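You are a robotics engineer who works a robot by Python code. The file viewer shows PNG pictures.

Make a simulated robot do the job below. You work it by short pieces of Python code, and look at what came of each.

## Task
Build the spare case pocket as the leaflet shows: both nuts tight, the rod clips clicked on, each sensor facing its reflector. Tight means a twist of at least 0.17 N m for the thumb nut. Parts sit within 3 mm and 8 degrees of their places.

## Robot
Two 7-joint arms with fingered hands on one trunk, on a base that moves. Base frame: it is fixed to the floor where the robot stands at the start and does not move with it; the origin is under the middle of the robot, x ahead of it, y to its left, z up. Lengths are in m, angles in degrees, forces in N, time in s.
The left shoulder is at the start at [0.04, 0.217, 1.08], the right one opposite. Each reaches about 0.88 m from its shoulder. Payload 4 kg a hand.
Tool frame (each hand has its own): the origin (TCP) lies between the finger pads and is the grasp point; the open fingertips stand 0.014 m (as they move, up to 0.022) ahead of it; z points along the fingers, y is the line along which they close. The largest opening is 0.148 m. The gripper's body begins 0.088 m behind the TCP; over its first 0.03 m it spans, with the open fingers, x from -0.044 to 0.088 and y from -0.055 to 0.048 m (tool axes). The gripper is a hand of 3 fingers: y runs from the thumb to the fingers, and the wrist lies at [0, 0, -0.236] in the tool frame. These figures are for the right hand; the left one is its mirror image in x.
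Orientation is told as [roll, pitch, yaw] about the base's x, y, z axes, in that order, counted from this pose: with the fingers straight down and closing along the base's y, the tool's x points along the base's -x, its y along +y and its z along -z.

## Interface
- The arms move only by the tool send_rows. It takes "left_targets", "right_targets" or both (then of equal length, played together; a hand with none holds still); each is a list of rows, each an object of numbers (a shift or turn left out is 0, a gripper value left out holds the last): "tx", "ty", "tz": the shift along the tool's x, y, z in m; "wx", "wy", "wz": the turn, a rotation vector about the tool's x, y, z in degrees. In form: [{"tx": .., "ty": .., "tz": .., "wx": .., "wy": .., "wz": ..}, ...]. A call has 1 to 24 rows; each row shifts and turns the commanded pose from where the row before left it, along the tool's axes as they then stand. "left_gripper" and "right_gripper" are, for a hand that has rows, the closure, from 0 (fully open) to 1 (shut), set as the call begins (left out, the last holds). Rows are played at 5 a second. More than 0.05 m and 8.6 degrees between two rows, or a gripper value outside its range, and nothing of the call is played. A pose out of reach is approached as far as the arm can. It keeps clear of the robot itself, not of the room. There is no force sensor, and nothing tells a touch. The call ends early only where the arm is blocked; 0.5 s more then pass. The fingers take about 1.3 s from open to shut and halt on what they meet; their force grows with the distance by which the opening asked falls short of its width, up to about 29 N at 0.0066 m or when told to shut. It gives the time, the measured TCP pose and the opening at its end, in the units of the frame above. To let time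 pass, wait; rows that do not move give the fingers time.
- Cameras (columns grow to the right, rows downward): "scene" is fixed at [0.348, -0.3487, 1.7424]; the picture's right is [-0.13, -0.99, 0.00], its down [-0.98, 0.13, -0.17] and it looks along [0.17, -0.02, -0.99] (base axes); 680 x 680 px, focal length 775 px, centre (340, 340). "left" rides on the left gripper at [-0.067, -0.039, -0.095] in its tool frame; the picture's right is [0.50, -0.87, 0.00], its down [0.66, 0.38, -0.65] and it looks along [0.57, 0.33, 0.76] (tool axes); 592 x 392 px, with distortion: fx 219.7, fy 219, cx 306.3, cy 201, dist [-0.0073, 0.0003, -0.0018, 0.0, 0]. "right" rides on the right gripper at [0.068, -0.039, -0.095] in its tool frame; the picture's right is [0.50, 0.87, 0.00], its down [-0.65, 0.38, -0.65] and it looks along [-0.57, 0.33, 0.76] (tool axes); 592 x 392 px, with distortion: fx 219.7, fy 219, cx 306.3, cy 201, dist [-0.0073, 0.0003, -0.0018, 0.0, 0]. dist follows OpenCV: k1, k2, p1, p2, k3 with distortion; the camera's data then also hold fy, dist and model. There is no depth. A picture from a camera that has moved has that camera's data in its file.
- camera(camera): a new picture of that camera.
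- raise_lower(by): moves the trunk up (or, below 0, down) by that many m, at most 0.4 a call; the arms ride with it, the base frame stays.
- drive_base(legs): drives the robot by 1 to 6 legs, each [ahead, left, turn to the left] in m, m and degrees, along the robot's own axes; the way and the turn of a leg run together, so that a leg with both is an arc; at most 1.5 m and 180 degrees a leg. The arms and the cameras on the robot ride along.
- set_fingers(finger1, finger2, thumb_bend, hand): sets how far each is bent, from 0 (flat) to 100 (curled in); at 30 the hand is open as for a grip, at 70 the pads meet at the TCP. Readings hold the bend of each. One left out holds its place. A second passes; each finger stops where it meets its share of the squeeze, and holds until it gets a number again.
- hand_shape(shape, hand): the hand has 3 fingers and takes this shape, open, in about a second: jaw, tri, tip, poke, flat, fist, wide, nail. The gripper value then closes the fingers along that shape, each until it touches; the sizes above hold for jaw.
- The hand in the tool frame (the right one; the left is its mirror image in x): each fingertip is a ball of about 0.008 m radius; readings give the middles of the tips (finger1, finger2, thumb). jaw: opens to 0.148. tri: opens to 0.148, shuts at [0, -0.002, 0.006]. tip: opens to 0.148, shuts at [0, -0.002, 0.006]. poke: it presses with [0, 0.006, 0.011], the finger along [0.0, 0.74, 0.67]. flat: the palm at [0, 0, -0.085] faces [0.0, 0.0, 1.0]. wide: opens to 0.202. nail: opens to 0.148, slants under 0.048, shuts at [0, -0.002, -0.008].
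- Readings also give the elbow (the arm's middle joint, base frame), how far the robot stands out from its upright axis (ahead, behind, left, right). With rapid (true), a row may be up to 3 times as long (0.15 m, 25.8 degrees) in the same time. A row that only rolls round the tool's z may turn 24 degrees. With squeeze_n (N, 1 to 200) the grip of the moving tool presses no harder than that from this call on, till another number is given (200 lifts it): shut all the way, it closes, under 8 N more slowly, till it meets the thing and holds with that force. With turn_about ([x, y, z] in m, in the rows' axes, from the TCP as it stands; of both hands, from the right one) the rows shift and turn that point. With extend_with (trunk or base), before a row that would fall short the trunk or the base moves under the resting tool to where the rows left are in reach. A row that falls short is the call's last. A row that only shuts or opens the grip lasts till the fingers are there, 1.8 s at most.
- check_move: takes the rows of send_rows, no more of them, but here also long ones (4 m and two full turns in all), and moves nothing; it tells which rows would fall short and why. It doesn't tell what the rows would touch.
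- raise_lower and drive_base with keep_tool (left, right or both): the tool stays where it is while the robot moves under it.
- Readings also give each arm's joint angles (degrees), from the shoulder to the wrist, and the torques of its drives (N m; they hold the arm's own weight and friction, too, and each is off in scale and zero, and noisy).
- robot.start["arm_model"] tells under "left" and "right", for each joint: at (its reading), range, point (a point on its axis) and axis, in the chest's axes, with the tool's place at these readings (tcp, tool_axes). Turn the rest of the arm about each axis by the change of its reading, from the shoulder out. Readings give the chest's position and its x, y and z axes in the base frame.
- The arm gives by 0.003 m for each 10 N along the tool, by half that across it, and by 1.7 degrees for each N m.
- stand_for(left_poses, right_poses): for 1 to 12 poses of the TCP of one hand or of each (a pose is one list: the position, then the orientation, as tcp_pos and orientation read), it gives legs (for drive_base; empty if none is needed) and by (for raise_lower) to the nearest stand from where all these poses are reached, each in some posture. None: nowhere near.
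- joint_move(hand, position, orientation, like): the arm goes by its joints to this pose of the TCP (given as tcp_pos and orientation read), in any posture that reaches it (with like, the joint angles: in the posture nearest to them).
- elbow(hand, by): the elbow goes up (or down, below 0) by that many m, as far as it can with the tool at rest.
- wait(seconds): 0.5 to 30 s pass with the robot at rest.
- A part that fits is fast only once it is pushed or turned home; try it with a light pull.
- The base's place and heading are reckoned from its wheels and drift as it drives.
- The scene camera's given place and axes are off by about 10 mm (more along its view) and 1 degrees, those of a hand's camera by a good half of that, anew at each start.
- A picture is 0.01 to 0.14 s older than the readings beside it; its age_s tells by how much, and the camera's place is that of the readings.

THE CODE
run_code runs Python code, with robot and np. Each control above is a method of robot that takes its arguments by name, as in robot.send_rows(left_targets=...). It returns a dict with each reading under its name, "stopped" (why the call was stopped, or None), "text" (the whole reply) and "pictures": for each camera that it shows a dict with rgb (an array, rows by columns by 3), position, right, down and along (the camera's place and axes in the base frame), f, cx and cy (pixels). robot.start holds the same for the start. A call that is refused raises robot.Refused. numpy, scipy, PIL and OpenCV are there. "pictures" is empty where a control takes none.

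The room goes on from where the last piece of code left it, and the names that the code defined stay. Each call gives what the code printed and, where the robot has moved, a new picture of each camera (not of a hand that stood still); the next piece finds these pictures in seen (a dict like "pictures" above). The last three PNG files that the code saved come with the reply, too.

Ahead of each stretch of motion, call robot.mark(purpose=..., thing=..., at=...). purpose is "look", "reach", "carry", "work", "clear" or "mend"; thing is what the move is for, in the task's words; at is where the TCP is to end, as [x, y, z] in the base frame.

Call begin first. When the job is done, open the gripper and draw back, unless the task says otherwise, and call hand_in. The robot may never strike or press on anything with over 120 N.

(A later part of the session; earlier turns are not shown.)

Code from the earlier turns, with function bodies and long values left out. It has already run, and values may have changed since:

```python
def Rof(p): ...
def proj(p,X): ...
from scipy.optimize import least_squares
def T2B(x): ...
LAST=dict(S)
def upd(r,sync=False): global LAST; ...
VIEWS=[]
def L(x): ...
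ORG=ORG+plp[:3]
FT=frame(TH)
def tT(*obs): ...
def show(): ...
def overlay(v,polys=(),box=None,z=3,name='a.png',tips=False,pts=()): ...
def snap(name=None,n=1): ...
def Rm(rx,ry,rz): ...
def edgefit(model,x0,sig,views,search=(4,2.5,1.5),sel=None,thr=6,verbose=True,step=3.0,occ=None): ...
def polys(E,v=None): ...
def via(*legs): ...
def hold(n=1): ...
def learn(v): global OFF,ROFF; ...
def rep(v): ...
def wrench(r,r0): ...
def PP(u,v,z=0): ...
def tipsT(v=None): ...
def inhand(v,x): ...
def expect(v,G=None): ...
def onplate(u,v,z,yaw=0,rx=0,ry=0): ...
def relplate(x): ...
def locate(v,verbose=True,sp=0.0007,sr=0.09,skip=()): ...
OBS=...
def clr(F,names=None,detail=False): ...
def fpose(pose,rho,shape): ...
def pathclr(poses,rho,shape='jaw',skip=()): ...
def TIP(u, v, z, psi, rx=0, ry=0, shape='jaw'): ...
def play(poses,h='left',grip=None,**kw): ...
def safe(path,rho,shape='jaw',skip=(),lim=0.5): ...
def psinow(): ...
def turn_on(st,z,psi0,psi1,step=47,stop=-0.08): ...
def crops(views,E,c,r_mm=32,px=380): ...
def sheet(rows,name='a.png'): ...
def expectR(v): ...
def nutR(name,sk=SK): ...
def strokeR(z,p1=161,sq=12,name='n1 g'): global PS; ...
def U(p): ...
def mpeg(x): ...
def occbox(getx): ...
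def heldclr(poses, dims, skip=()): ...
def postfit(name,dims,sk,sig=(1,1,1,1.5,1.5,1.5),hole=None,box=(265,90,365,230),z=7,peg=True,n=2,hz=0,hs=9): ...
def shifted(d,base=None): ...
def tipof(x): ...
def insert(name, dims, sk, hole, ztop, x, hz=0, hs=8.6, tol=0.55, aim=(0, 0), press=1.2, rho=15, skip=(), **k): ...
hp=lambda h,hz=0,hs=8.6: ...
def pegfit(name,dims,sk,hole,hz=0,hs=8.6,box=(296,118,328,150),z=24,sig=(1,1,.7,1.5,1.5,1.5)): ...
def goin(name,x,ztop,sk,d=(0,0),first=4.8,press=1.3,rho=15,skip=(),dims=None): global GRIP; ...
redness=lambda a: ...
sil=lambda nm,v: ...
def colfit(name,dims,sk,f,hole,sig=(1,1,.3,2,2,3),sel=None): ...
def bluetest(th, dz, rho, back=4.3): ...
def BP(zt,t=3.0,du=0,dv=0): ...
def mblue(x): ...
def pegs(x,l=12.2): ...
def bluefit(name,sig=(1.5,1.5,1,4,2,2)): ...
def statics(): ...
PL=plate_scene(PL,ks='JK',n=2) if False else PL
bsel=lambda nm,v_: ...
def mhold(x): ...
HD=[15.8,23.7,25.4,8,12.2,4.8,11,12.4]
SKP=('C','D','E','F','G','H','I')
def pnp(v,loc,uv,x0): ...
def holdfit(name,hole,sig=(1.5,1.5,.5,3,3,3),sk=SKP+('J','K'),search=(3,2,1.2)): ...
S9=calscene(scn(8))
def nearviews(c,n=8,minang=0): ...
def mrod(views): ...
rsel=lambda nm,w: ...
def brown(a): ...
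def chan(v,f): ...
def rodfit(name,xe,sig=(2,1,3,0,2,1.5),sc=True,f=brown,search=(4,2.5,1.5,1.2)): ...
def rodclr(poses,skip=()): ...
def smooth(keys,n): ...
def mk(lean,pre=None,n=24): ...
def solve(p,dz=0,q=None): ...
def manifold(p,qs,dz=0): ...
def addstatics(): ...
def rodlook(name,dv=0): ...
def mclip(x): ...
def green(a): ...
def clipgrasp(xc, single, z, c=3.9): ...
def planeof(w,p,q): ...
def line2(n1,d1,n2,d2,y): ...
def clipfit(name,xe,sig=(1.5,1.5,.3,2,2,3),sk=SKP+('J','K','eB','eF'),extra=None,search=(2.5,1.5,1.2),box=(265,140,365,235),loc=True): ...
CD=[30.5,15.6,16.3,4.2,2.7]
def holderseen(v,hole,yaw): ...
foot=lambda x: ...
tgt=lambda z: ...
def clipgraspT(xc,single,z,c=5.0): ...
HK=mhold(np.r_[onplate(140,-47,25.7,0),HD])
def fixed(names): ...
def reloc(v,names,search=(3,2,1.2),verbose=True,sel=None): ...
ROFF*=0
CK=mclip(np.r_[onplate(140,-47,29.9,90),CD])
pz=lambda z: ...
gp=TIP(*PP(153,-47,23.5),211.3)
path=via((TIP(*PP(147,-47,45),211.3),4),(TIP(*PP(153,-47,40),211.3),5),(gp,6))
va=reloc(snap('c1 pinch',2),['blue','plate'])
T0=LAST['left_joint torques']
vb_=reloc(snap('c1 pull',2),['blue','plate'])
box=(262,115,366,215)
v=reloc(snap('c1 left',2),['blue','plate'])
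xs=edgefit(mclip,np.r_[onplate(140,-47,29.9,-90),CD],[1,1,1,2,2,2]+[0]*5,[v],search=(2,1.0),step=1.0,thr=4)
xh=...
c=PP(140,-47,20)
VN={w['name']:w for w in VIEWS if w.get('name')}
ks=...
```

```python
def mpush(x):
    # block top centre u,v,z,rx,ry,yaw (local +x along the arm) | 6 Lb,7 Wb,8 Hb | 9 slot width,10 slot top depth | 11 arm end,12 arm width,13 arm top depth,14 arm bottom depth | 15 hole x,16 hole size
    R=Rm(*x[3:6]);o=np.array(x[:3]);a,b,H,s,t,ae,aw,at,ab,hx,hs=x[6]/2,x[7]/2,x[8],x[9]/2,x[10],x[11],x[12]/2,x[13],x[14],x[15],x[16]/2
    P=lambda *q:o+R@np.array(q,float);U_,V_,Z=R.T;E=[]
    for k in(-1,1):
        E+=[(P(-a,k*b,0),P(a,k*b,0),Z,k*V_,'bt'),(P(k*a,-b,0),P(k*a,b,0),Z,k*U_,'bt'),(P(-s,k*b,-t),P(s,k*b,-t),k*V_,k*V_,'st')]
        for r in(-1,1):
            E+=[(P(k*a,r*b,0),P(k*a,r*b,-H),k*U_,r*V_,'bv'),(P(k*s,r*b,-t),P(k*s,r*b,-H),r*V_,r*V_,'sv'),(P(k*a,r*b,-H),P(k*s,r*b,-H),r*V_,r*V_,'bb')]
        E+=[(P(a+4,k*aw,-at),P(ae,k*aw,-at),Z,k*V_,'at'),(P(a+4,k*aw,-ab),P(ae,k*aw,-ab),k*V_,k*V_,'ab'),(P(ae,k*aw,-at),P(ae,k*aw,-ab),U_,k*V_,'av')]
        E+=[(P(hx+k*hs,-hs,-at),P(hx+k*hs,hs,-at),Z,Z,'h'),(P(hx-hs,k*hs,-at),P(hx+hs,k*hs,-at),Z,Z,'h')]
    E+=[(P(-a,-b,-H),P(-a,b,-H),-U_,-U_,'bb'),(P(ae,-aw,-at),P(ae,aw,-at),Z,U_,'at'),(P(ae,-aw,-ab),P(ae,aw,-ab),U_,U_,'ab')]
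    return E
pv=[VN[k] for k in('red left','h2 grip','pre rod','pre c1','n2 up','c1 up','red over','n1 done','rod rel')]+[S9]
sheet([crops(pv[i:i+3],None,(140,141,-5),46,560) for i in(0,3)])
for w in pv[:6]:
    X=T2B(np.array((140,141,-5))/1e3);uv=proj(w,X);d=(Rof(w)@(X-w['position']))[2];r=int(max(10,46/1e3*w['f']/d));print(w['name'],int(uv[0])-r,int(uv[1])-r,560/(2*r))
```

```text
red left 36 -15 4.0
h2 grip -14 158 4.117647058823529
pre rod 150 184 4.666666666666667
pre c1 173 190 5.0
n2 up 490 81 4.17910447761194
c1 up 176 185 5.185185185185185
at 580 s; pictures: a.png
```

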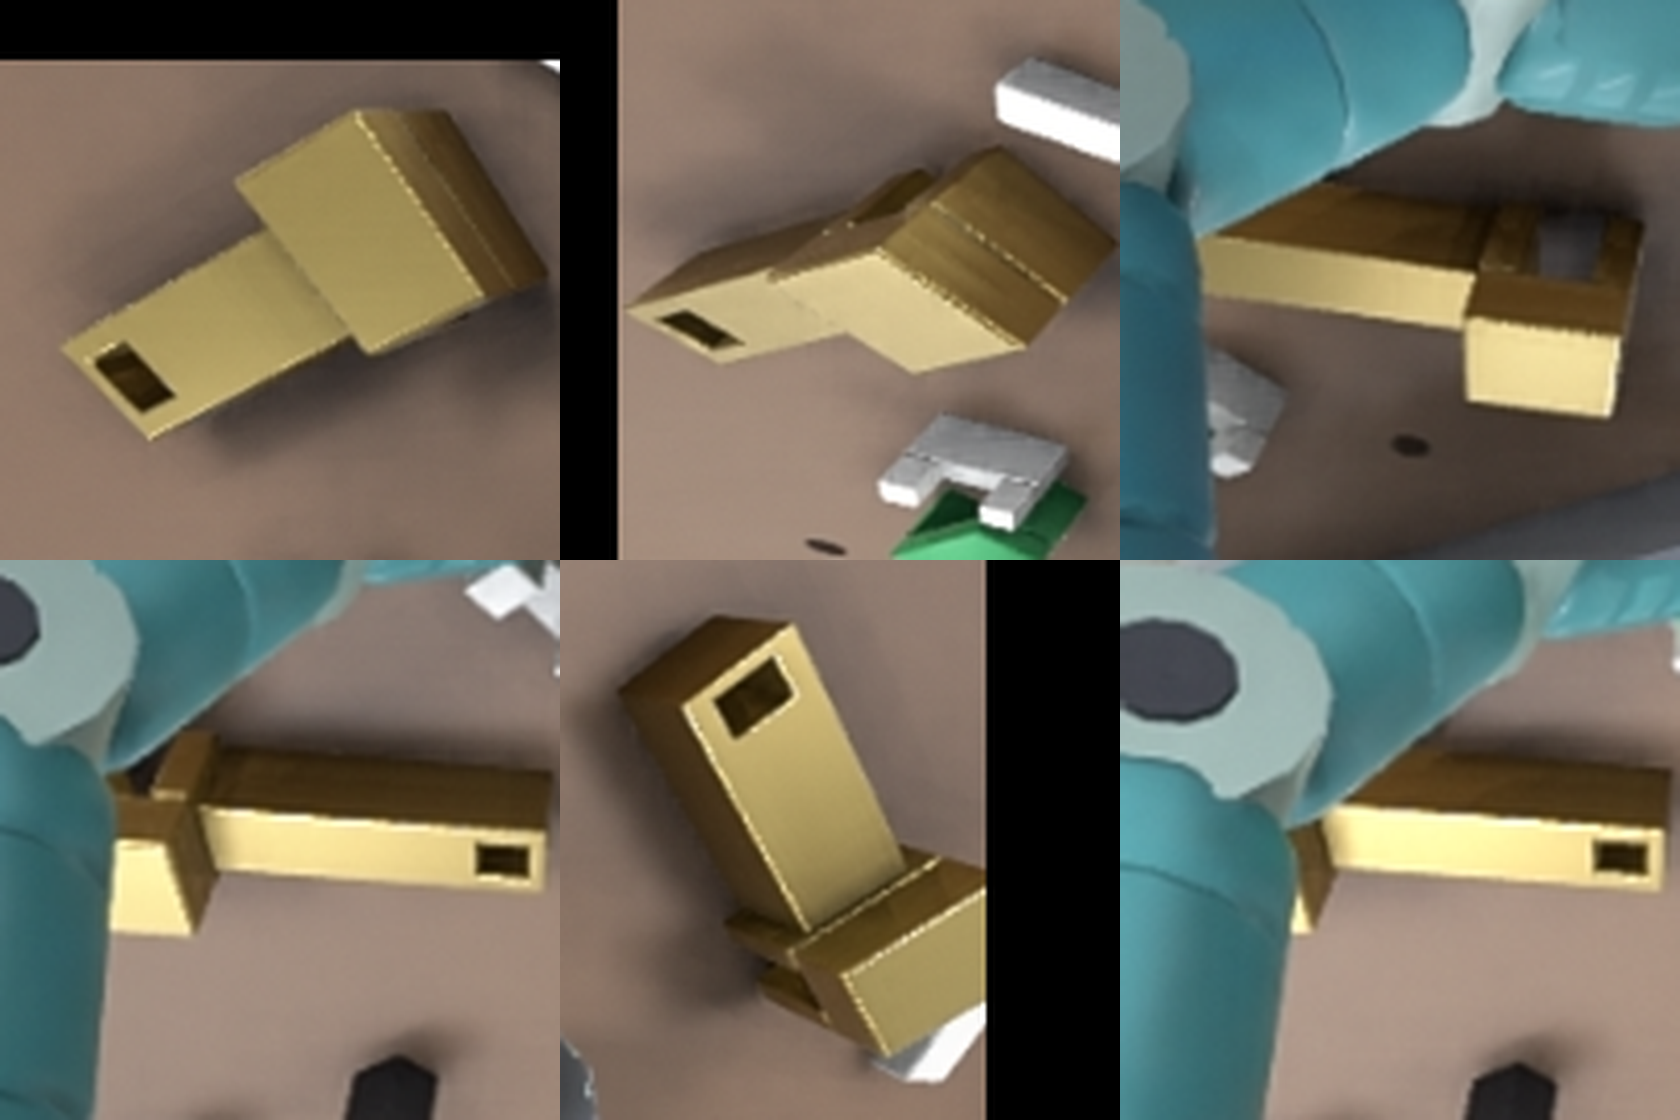

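```python
meta={'red left':(36,-15,4.0,0,0),'h2 grip':(-14,158,4.1176,560,0),'pre rod':(150,184,4.6667,1120,0),'pre c1':(173,190,5.0,0,560),'n2 up':(490,81,4.1791,560,560),'c1 up':(176,185,5.185,1120,560)}
def ob(k,px,py):
    x0,y0,z,ox,oy=meta[k];return (VN[k],np.array([x0+(px-ox)/z-.5,y0+(py-oy)/z-.5]))
pts={'blk far-right(rear)':[ob('red left',357,110),ob('h2 grip',882,247),ob('pre rod',1620,338)],'blk far-left':[ob('red left',487,297),ob('h2 grip',1026,348),ob('pre rod',1612,417)],
'blk arm-right':[ob('red left',235,181),ob('pre rod',1466,318)],'blk arm-left':[ob('red left',370,355),ob('h2 grip',915,375),ob('pre rod',1468,402)],
'arm end right':[ob('red left',62,346),ob('h2 grip',627,310),ob('pre c1',545,889)],'arm end left':[ob('red left',150,440),ob('h2 grip',722,365),ob('pre c1',545,830)],
'blk bottom far-right':[ob('h2 grip',1000,146),ob('red left',442,110),ob('pre rod',1643,222)],'arm bottom end left':[ob('pre c1',552,772),ob('n2 up',618,692)]}
for k,o in pts.items():
    try:print(k,tT(*o))
    except Exception as e:print(k,e)
```

```text
blk far-right(rear) (array([173.5, 124.7,   6.4]), np.float64(0.5))
blk far-left (array([158.1, 107.1,   6.3]), np.float64(0.3))
blk arm-right (array([156.6, 139.9,   6.8]), np.float64(0.0))
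blk arm-left (array([140.9, 122.6,   6.9]), np.float64(0.4))
arm end right (array([112.2, 174. ,  -4.4]), np.float64(0.4))
arm end left (array([101.8, 162.3,  -4.2]), np.float64(0.6))
blk bottom far-right (array([173.3, 125. , -16.5]), np.float64(0.4))
arm bottom end left (array([101.5, 161.9, -16.9]), np.float64(0.5))
at 580 s; pictures: none, as the robot has not moved
```

```python
x0=np.r_[157.3,123.6,6.6,0,0,138.4, 23,23.5,23.9, 11,11, 67,15.7,11,23.9, 60,8.6]
xp=edgefit(mpush,x0,[1,1,1,0,0.5,1, 1,1,1, 1,2, 1,1,1,1, 1,.5],pv,search=(2.5,1.5,1.0),step=1.0,thr=5)
sheet([crops(pv[i:i+3],mpush(xp),(140,141,-5),46,560) for i in(0,3)])
```

```text
fit [157.11 123.73   6.62   0.    -0.1  138.21  23.34  23.27  23.62  10.59  11.53  66.97  15.82  10.82  24.48  60.06   8.7 ] sd [0.02 0.02 0.02 0.   0.05 0.02 0.03 0.04 0.08 0.14 0.14 0.04 0.03 0.05 0.1  0.03 0.03]
at 580 s; pictures: a.png
```

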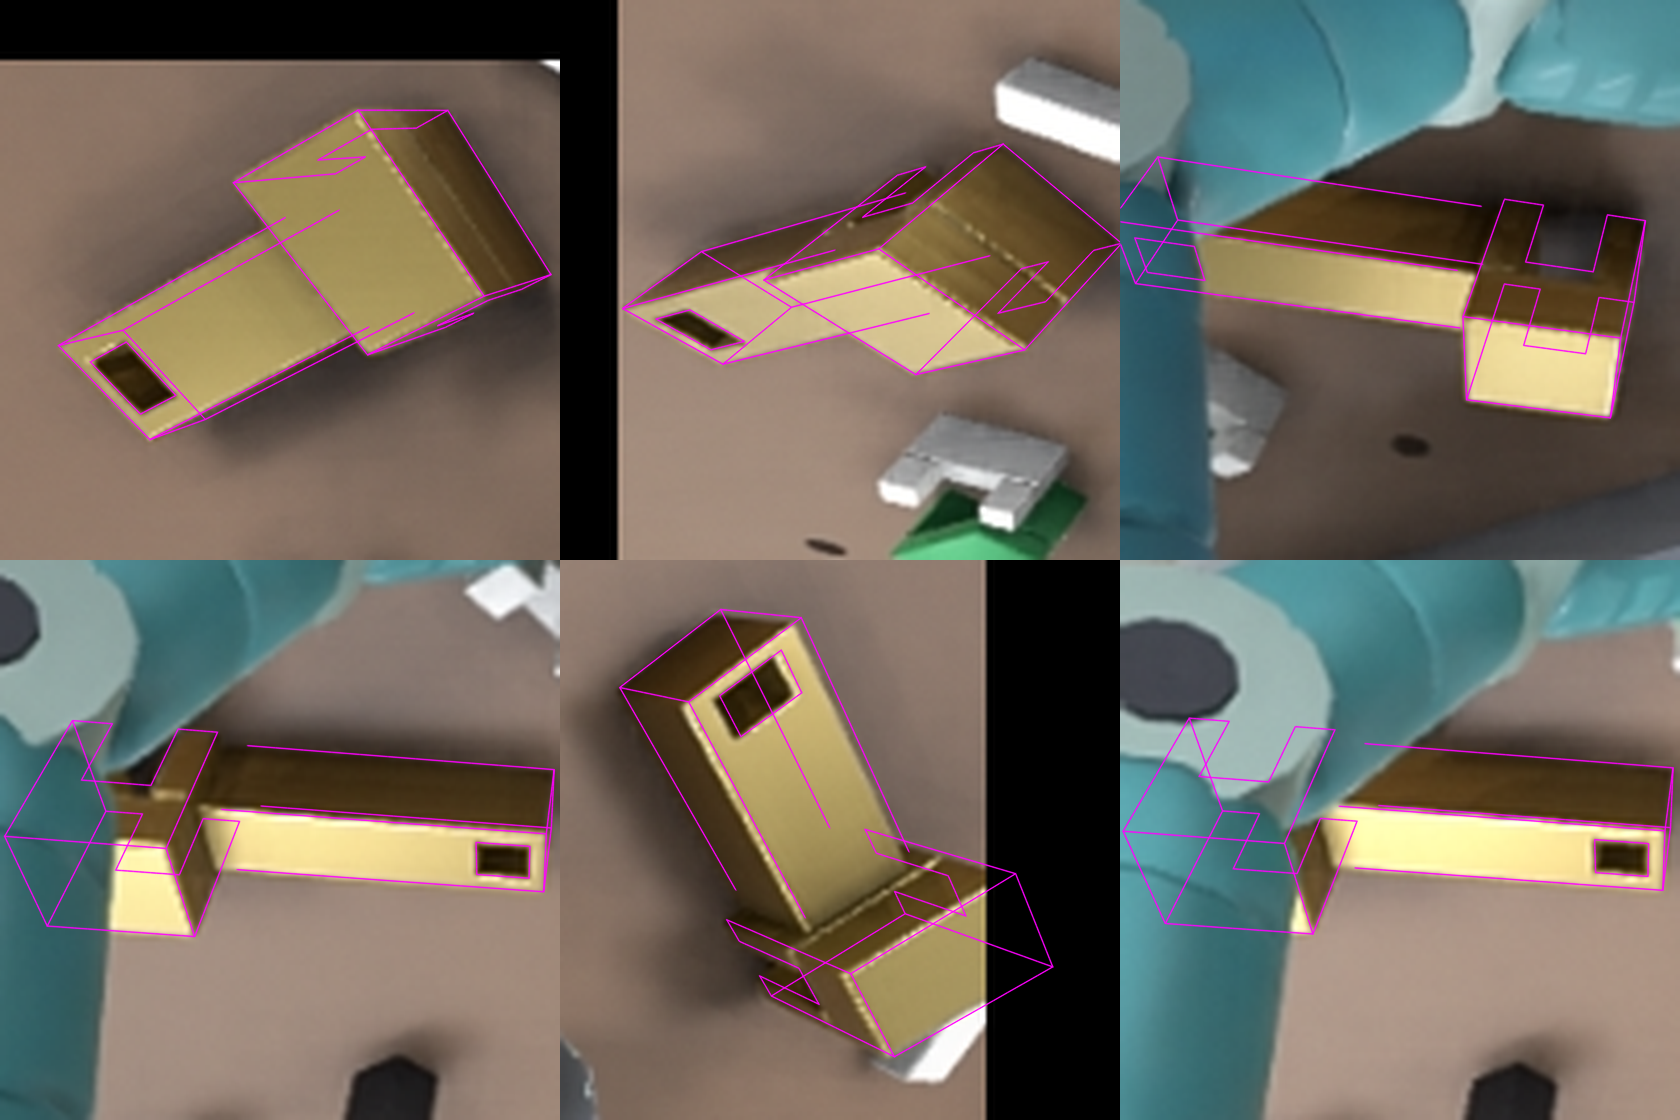

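```python
PD=[23.4,23.4,23.9,10.8,9.8,67,15.8,10.8,24,60,8.6];XP=np.r_[xp[:2],6.6,0,0,xp[5]]
def pushboxes(x):
    R=Rm(*x[3:6]);return np.r_[x[:6],23.4,23.4,23.9],np.r_[x[:3]+R@[39.35,0,-10.8],x[3:6],55.3,15.8,13.1]
OBS.pop('pusher');OBS['pB'],OBS['pA']=pushboxes(XP);OBS['cK']=np.r_[onplate(140.5,-47,29.9,90),CD[:3]]
OFF=np.array([1.0,0.6,-1.4])
def pushgrasp(x,dz=0):
    p=x[:3]+Rm(*x[3:6])@[56.9,0,-14.2+dz];return TIP(*p,(x[5]+90)%360)
gq=pushgrasp(XP);print({k:a for k,a in clr(fpose(gq,22.5,'jaw'),None,True).items() if min(a)<20})
for rho in(16.7,22.5):print({k:a for k,a in clr(fpose(pushgrasp(onplate(-110,-47,32.5,90)),rho,'jaw'),None,True).items() if min(a)<15})
pre=shifted([0,0,22],gq)
path=via((TIP(160,-35,78,212),25),(TIP(160,40,88,216),38),(TIP(130,130,60,224),38),(TIP(116,159,30,228),25),(pre,10))
safe(path,25)
robot.mark(purpose='reach',thing='pusher',at=L(gq[0]))
play(path,grip=0.80,squeeze_n=14);show()
v=locate(snap('pre push',2),skip=SKP+('J','K','eF'));rep(v)
xq=edgefit(mpush,np.r_[XP,PD],[1,1,.2,0,0,1]+[0]*11,[v],search=(2,1.2),step=1.0,thr=5)
sheet([[overlay(v,box=(150,110,410,300),z=3.2,name=None),overlay(v,polys(mpush(xq)),box=(150,110,410,300),z=3.2,name=None)]])
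```

```text
{'pA': [3.6, 3.6, 4.4]}
{'dark': [34.0, 13.2, 14.5], 'guide': [41.6, 20.9, 13.6], 'plate': [10.2, 10.2, 10.4], 'strip': [2.7, 2.7, 4.0], 'blueP': [56.5, 5.6, 46.7]}
{'dark': [39.8, 14.6, 14.7], 'guide': [46.6, 23.2, 14.4], 'plate': [10.2, 10.2, 10.4], 'strip': [3.9, 3.9, 7.7], 'blueP': [61.5, 3.1, 49.3], 'cJ': [13.8, 43.6, 59.9]}
clear {'nutR': 10.6, 'rH': 20.8, 'redI': 20.8, 'blueP': 24.9, 'hK': 16.4, 'rodP': 21.6, 'cK': 11.7, 'pA': 15.1} rows 11 ['every row is in reach']
shape jaw w 0.0296 bend [62.0, 62.0, 62.0] tips [[-19.5, 11.4, 5.8], [19.4, 10.4, 6.2], [-0.7, -23.2, 6.1]]
pre push {'t2': 0.07, 't3': 0.11, 't5': 0.4, 't6': 0.28, 't10': 1.0} eR(11)0.00 eB(21)-0.00 d [-0.28  1.26  0.07] sd [0.09 0.09 0.08]
true [114.64 162.43  20.75] psi 228.34 tilt [-0.21  0.12] true-cmd [ 0.96  1.38 -0.65] [-0.21  0.12  0.13]
fit [157.37 123.59   6.49   0.     0.   138.03  23.4   23.4   23.9   10.8    9.8   67.    15.8   10.8   24.    60.     8.6 ] sd [0.08 0.05 0.09 0.   0.   0.07 0.   0.   0.   0.   0.   0.   0.   0.   0.   0.   0.  ]
at 583 s; pictures: scene, left, a.png
```

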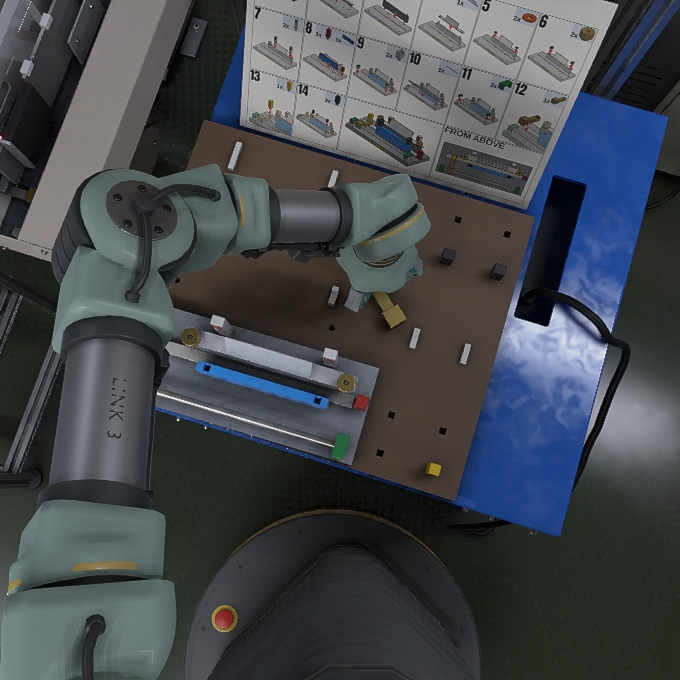

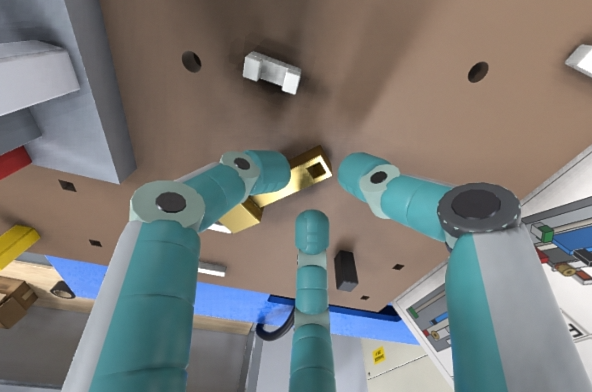

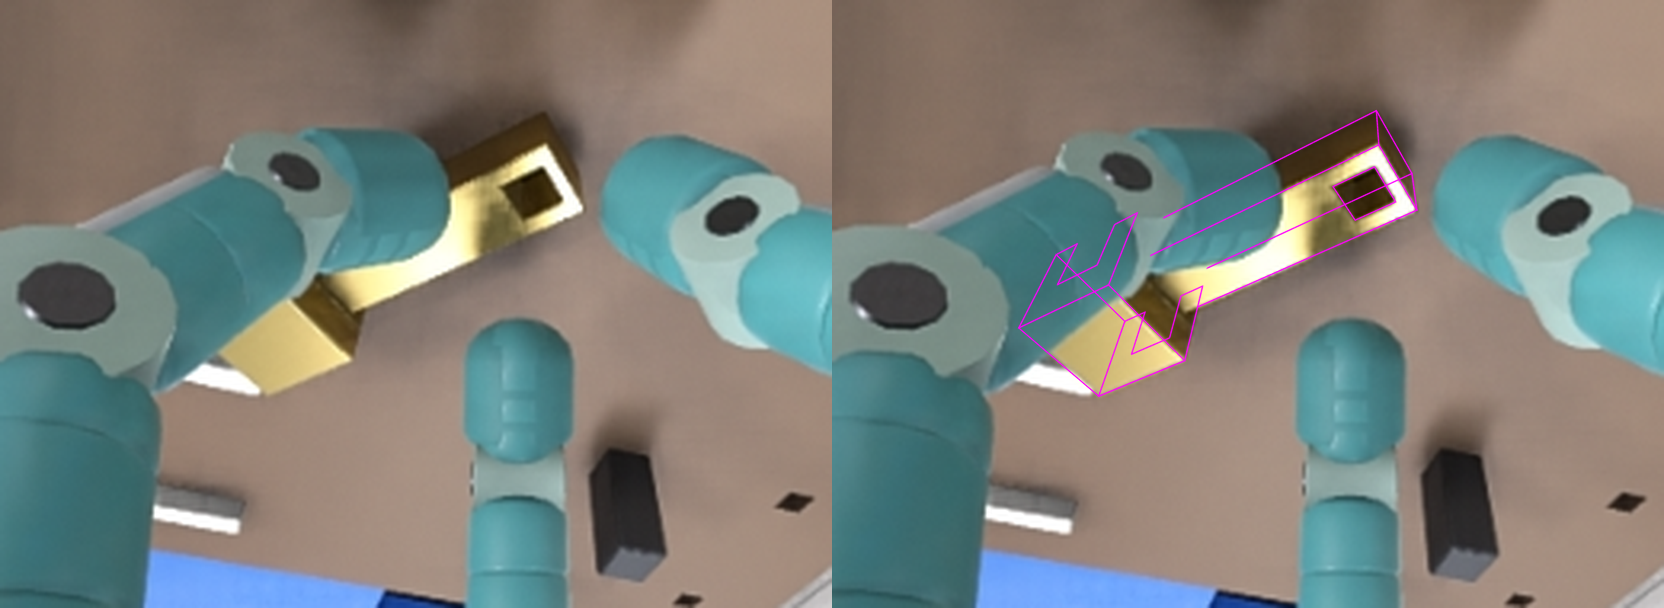

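```python
learn(v);ROFF*=0.5;OFF[2]=-1.0;XP=np.r_[xq[:2],6.55,0,0,138.1]
gq=pushgrasp(XP)
play(safe(via((gq,7)),22.5))
play(hold(2),grip=1.0,squeeze_n=14);show()
def pushfit(name,xe,sig=(1.5,1.5,1,3,3,3),sk=SKP+('J','K','eF'),search=(3,2,1.2),extra=[],loc=None):
    v=snap(name,2);v=reloc(v,loc) if loc else locate(v,skip=sk);rep(v);xe=np.r_[xe(v) if callable(xe) else xe[:6],PD]
    x=edgefit(mpush,xe,list(sig)+[0]*11,[v],search=search,step=1.0,thr=5,verbose=0);print('expect',xe[:6].round(2),'fit',x[:6].round(2),'plate',relplate(x),'in hand',inhand(v,x)[0].round(2))
    b=(170,120,390,290);sheet([[overlay(v,box=b,z=3.8,name=None),overlay(v,polys(mpush(x))+polys(extra),box=b,z=3.8,name=None)]]);return v,x
v0,x0=pushfit('push grip',XP,sig=(1.5,1.5,.1,.3,.3,3));GRIP=inhand(v0,x0);OBS.pop('pA');OBS.pop('pB')
robot.mark(purpose='carry',thing='pusher',at=L(pushgrasp(onplate(-110,-47,32.5,90))[0]))
play(via((shifted([0,0,12]),4)));show()
v,x=pushfit('push up',expect)
```

```text
clear {'cr1': 23.0, 'pB': 24.7, 'pA': 3.4} rows 4 ['every row is in reach']
shape jaw w 0.0179 bend [67.0, 67.0, 65.0] tips [[-13.3, 7.0, 4.9], [12.6, 7.3, 4.5], [0.1, -14.6, 4.9]]
push grip {'t2': 0.06, 't3': 0.06, 't5': 0.36, 't6': 0.27, 't10': 1.49} eR(10)-0.00 eB(21)-0.00 d [0.21 0.81 0.94] sd [0.07 0.07 0.06]
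true [115.2  161.32  -2.04] psi 228.34 tilt [ 0.4  -0.15] true-cmd [ 1.13  1.1  -0.99] [ 0.29 -0.09  0.31]
expect [157.37 123.59   6.55   0.     0.   138.1 ] fit [159.28 121.91   6.35  -0.22  -0.93 137.82] plate [162.02 134.61   6.35  -0.22  -0.93 136.51] in hand [-0.08 59.1  -8.55]
shape jaw w 0.0165 bend [67.0, 66.0, 66.0] tips [[-13.3, 7.0, 4.9], [12.4, 7.7, 5.0], [0.4, -12.1, 3.5]]
push up {'t2': 0.08, 't3': 0.24, 't5': 0.43, 't6': 0.34, 't10': 1.08} eR(11)-0.12 eB(21)0.02 d [ 0.32 -0.71  0.91] sd [0.08 0.08 0.07]
true [115.55 160.25  10.27] psi 228.29 tilt [ 0.42 -0.1 ] true-cmd [ 1.49  0.04 -0.68] [ 0.31 -0.05  0.25]
expect [159.6  120.81  18.62  -0.2   -0.98 137.76] fit [157.54 118.01  15.84  -2.46  -3.72 134.8 ] plate [160.18 130.74  15.84  -2.46  -3.72 133.49] in hand [-3.56 59.43 -5.81]
at 587 s; pictures: scene, left, a.png
```

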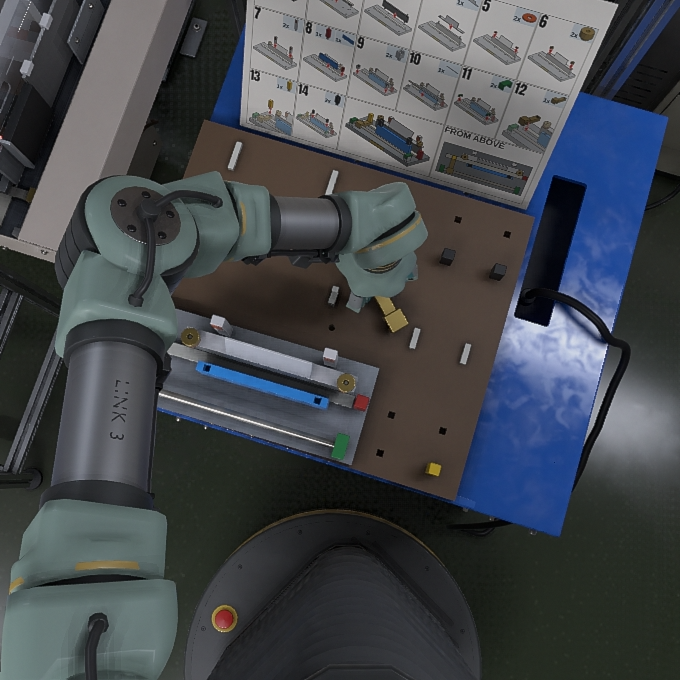

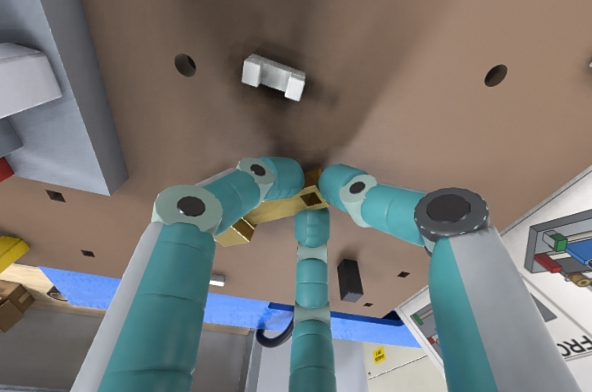

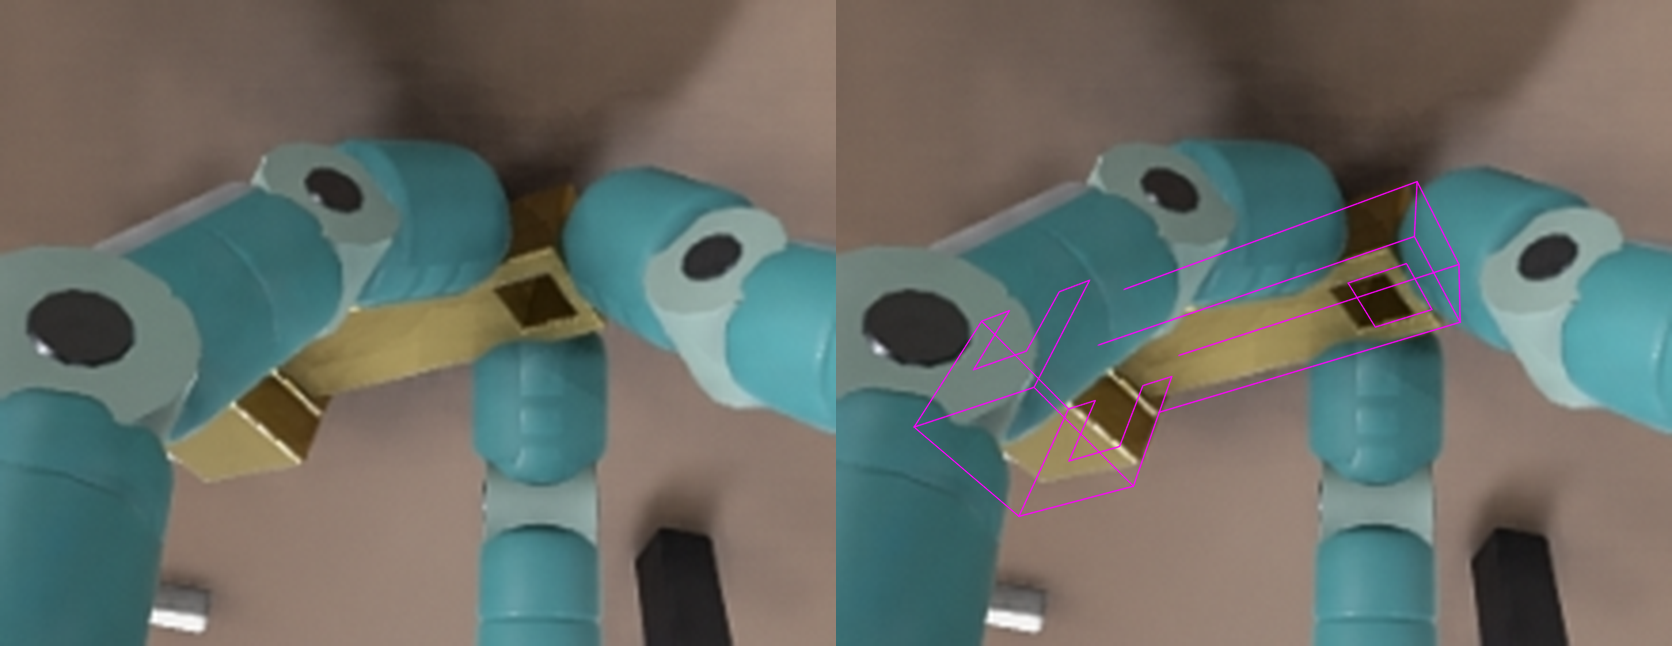

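```python
px=lambda a,b:np.array([170+a/3.8-.5,120+b/3.8-.5])
loc=[(11.7,-11.7,0),(-11.7,-11.7,0),(67,7.9,-10.8),(67,-7.9,-10.8),(67,7.9,-24),(55.7,4.3,-10.8),(64.3,4.3,-10.8),(64.3,-4.3,-10.8),(55.7,-4.3,-10.8)]
uv=np.array([px(*a) for a in[(300,462),(205,483),(555,250),(603,328),(572,186),(496,291),(550,273),(578,313),(524,330)]])
def pnp2(v,loc,uv,x0):
    def res(x):
        X=np.array(x[:3])+np.array(loc,float)@Rm(*x[3:6]).T;return (proj(v,ORG+X/1e3@FT.T)-uv).ravel()
    o=least_squares(res,np.array(x0,float));print('pnp',o.x.round(2),np.abs(o.fun).max().round(2));return o.x
x1=pnp2(v,loc,uv,[160,120,10,0,-10,138])
x=edgefit(mpush,np.r_[x1,PD],[1,1,1,2,2,2]+[0]*11,[v],search=(1.5,1.0),step=1.0,thr=5)
R=Rm(*x[3:6]);print([ (x[:3]+R@q).round(1) for q in([-11.7,11.7,-23.9],[-11.7,-11.7,-23.9],[67,0,-24])]);print(((tipsT(v)-x[:3])@R).round(1))
b=(170,120,390,290);sheet([[overlay(v0,polys(mpush(x0)),box=b,z=3.8,name=None),overlay(v,polys(mpush(x)),box=b,z=3.8,name=None)]])
```

```text
pnp [162.47 117.98   7.04  -0.48 -10.67 136.8 ] 0.8
fit [162.42 118.24   6.95  -0.85 -11.43 137.7   23.4   23.4   23.9   10.8    9.8   67.    15.8   10.8   24.    60.     8.6 ] sd [0.28 0.07 0.2  0.44 0.32 0.2  0.   0.   0.   0.   0.   0.   0.   0.   0.   0.   0.  ]
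[array([159.7, 105.3, -19. ]), array([175.5, 122.6, -18.6]), array([110.6, 165.9,  -3.3])]
[[ 54.4  13.9 -12.5]
 [ 53.9 -11.9 -12.8]
 [ 73.5   0.4 -15. ]]
at 587 s; pictures: a.png
```

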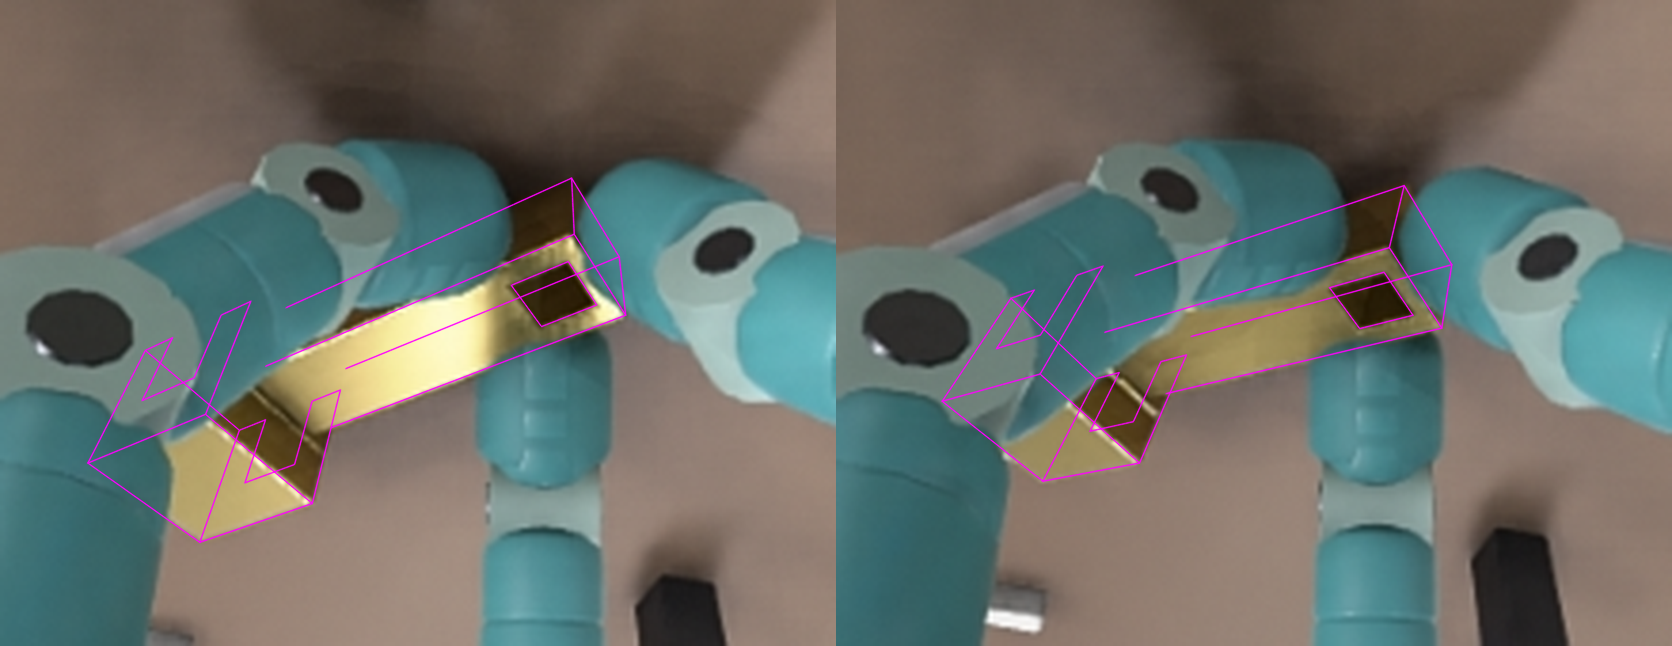

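```python
OBS['cJ']=np.r_[onplate(-140,-46.8,29.9,94),CD[:3]]
def b1(x,psi_rel,depth,c=0.5,lat=0,tilt=0):
    # psi_rel: psi minus the arm's bearing
    R=Rm(*x[3:6]);p=x[:3]+R@[c,lat,-depth];w=R[:,0]*tilt;return TIP(*p,(x[5]+psi_rel)%360,w[0],w[1])
for nm,pr in(('thumb front',-90),('f1 front, thumb left',150),('f2 front, thumb right',30)):
  for u0 in(-110,-107,-104):
    o=[]
    for rho in(19,22.5):
        o.append({k:min(a) for k,a in clr(fpose(b1(onplate(u0,-47,32.6,90),pr,4.5),rho,'jaw'),None,True).items() if min(a)<9})
    print(nm,u0,o)
for dy in(-10,-20):
  for u0 in(-110,-108):print('yawed',dy,u0,[{k:min(a) for k,a in clr(fpose(b1(onplate(u0,-47,32.6,90),150+dy,4.5),rho,'jaw'),None,True).items() if min(a)<9} for rho in(20,23)])
```

```text
thumb front -110 [{'hJ': -2.4, 'rodP': -1.1, 'cJ': -4.8}, {'hJ': -4.5, 'rodP': 0.2, 'cJ': -6.8}]
thumb front -107 [{'hJ': -0.3, 'rodP': -1.1, 'cJ': -2.6}, {'hJ': -2.3, 'rodP': 0.2, 'cJ': -4.6}]
thumb front -104 [{'hJ': 1.8, 'rodP': -1.1, 'cJ': -0.5}, {'hJ': -0.1, 'rodP': 0.2, 'cJ': -2.4}]
f1 front, thumb left -110 [{'hJ': -1.8, 'rodP': -1.1, 'cJ': -3.0}, {'hJ': -4.4, 'rodP': 0.2, 'cJ': -5.5}]
f1 front, thumb left -107 [{'hJ': 0.8, 'rodP': -1.1, 'cJ': -0.4}, {'hJ': -1.8, 'rodP': 0.2, 'cJ': -2.9}]
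f1 front, thumb left -104 [{'hJ': 3.5, 'rodP': -1.1, 'cJ': 2.3}, {'hJ': 0.8, 'rodP': 0.2, 'cJ': -0.2}]
f2 front, thumb right -110 [{'hJ': -2.4, 'rodP': -1.1, 'cJ': -4.8}, {'hJ': -4.5, 'rodP': 0.3, 'cJ': -6.8}]
f2 front, thumb right -107 [{'hJ': -0.3, 'rodP': -1.1, 'cJ': -2.6}, {'hJ': -2.3, 'rodP': 0.3, 'cJ': -4.6}]
f2 front, thumb right -104 [{'hJ': 1.8, 'rodP': -1.1, 'cJ': -0.5}, {'hJ': -0.1, 'rodP': 0.3, 'cJ': -2.4}]
yawed -10 -110 [{'hJ': -0.6, 'rodP': -2.7, 'cJ': -1.5}, {'hJ': -1.8, 'rodP': -2.2, 'cJ': -3.5}]
yawed -10 -108 [{'hJ': 1.3, 'rodP': -2.7, 'cJ': 0.2}, {'hJ': -0.2, 'rodP': -2.2, 'cJ': -1.6}]
yawed -20 -110 [{'hJ': 2.4, 'rodP': -3.3, 'cJ': 1.3}, {'hJ': 2.0, 'rodP': -3.3, 'cJ': 0.2}]
yawed -20 -108 [{'hJ': 4.2, 'rodP': -3.3, 'cJ': 3.2}, {'hJ': 3.5, 'rodP': -3.3, 'cJ': 2.0}]
at 587 s; pictures: none, as the robot has not moved
```

```python
import inspect
show()
print(OBS.keys())
print('gq',gq)
print('PL',PL,'OFF',OFF)
```

```text
shape jaw w 0.0165 bend [67.0, 66.0, 66.0] tips [[-13.3, 7.0, 4.9], [12.4, 7.7, 5.0], [0.4, -12.1, 3.5]]
dict_keys(['flange', 'dark', 'guide', 'plate', 's1', 's2', 'yellow', 'cr1', 'cr2', 'w1', 'w2', 'strip', 'nutL', 'leaflet', 'nutR', 'rG', 'rH', 'redI', 'blueP', 'hK', 'hJ', 'rodP', 'mach', 'cJ', 'cK'])
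gq (array([ 0.5874, -0.4256,  0.7349]), array([[ 0.3879, -0.9217,  0.0012],
       [-0.9217, -0.3879, -0.0017],
       [ 0.0021, -0.0005, -1.    ]]))
PL [  0.3824 -16.3554   1.3081] OFF [ 0.9573  1.3758 -1.    ]
at 587 s; pictures: none, as the robot has not moved
```

```python
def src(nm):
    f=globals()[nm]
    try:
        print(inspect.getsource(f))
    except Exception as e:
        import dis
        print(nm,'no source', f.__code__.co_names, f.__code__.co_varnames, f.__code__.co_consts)
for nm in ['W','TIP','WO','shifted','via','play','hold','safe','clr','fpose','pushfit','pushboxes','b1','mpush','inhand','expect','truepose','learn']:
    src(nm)
```

```text
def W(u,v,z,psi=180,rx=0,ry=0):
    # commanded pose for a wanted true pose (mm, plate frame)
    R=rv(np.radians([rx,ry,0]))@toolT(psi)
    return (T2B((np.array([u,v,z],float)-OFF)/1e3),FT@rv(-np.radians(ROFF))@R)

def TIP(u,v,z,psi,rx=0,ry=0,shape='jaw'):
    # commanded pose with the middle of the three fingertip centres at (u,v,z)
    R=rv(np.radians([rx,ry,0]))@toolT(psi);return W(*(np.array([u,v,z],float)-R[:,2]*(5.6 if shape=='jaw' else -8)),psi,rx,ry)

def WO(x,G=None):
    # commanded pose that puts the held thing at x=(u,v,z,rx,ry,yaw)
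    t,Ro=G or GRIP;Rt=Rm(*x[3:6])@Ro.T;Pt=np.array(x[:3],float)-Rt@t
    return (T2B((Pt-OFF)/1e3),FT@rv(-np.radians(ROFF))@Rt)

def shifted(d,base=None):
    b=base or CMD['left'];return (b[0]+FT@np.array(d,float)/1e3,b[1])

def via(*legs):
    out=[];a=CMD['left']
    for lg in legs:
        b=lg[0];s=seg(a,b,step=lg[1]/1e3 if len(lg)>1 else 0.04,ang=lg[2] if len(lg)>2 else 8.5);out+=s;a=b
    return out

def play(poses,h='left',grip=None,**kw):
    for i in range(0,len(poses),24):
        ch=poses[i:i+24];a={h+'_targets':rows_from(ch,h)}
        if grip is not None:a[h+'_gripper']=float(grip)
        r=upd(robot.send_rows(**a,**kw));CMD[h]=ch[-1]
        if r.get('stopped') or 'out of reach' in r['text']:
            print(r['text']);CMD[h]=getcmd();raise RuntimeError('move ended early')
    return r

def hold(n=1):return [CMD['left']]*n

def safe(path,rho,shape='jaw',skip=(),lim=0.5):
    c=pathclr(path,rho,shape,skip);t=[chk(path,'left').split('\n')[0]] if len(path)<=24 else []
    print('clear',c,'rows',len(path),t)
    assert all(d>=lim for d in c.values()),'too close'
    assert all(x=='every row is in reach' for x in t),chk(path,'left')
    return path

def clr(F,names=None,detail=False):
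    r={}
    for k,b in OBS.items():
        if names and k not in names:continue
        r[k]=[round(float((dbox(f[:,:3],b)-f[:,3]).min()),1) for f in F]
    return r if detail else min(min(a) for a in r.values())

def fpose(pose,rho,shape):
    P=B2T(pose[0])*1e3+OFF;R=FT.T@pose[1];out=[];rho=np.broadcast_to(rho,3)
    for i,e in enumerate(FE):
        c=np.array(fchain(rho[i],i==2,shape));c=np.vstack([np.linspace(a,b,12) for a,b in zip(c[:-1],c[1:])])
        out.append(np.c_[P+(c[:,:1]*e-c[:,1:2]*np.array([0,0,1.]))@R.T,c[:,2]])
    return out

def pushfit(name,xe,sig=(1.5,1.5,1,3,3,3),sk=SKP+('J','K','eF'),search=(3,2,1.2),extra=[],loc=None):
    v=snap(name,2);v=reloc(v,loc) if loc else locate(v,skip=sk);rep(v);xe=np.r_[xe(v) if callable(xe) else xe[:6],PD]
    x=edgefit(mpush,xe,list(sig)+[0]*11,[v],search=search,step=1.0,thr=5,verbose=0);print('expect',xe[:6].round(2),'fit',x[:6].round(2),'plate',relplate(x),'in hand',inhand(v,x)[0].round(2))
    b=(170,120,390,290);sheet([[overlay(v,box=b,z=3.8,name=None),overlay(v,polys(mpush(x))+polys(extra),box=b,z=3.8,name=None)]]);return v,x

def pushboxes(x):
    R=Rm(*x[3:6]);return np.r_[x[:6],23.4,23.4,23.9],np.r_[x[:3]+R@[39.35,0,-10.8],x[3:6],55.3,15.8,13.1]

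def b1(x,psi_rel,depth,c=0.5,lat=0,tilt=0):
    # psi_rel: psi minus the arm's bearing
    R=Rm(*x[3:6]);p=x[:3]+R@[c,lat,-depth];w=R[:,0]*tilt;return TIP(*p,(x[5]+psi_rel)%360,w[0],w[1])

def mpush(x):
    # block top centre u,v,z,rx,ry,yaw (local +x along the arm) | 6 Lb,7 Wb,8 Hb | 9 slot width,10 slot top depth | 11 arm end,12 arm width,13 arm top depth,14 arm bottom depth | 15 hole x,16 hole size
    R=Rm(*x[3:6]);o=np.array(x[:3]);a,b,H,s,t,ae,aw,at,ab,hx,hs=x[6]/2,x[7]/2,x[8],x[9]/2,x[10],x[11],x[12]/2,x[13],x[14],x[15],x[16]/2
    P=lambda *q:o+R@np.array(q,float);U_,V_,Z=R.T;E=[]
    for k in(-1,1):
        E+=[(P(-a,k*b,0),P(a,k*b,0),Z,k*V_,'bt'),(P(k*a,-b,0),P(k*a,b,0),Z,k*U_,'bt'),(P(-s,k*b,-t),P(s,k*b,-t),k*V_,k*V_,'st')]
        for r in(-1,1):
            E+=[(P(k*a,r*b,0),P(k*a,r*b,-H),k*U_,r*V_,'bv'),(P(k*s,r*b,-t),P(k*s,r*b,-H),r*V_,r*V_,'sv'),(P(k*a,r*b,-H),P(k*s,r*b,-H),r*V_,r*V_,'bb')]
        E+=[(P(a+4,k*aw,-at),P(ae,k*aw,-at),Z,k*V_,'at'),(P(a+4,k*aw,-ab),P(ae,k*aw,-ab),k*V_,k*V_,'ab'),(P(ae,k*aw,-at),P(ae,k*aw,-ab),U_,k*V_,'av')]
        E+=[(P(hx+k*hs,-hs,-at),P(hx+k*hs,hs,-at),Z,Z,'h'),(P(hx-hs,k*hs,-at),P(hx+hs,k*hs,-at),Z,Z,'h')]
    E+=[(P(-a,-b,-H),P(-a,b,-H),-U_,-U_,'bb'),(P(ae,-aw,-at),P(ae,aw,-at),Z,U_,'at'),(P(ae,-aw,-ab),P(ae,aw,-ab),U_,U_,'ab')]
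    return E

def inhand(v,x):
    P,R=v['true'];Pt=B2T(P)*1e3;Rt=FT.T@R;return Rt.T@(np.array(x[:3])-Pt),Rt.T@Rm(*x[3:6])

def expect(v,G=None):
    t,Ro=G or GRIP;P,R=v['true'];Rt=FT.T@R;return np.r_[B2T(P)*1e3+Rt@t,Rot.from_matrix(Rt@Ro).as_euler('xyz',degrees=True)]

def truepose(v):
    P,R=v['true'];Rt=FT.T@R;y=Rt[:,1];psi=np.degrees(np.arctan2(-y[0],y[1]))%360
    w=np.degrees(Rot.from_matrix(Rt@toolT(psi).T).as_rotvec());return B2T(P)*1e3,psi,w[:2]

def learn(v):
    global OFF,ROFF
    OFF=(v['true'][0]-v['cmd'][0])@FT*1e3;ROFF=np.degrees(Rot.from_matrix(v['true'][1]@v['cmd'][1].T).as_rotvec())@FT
at 587 s; pictures: none, as the robot has not moved
```

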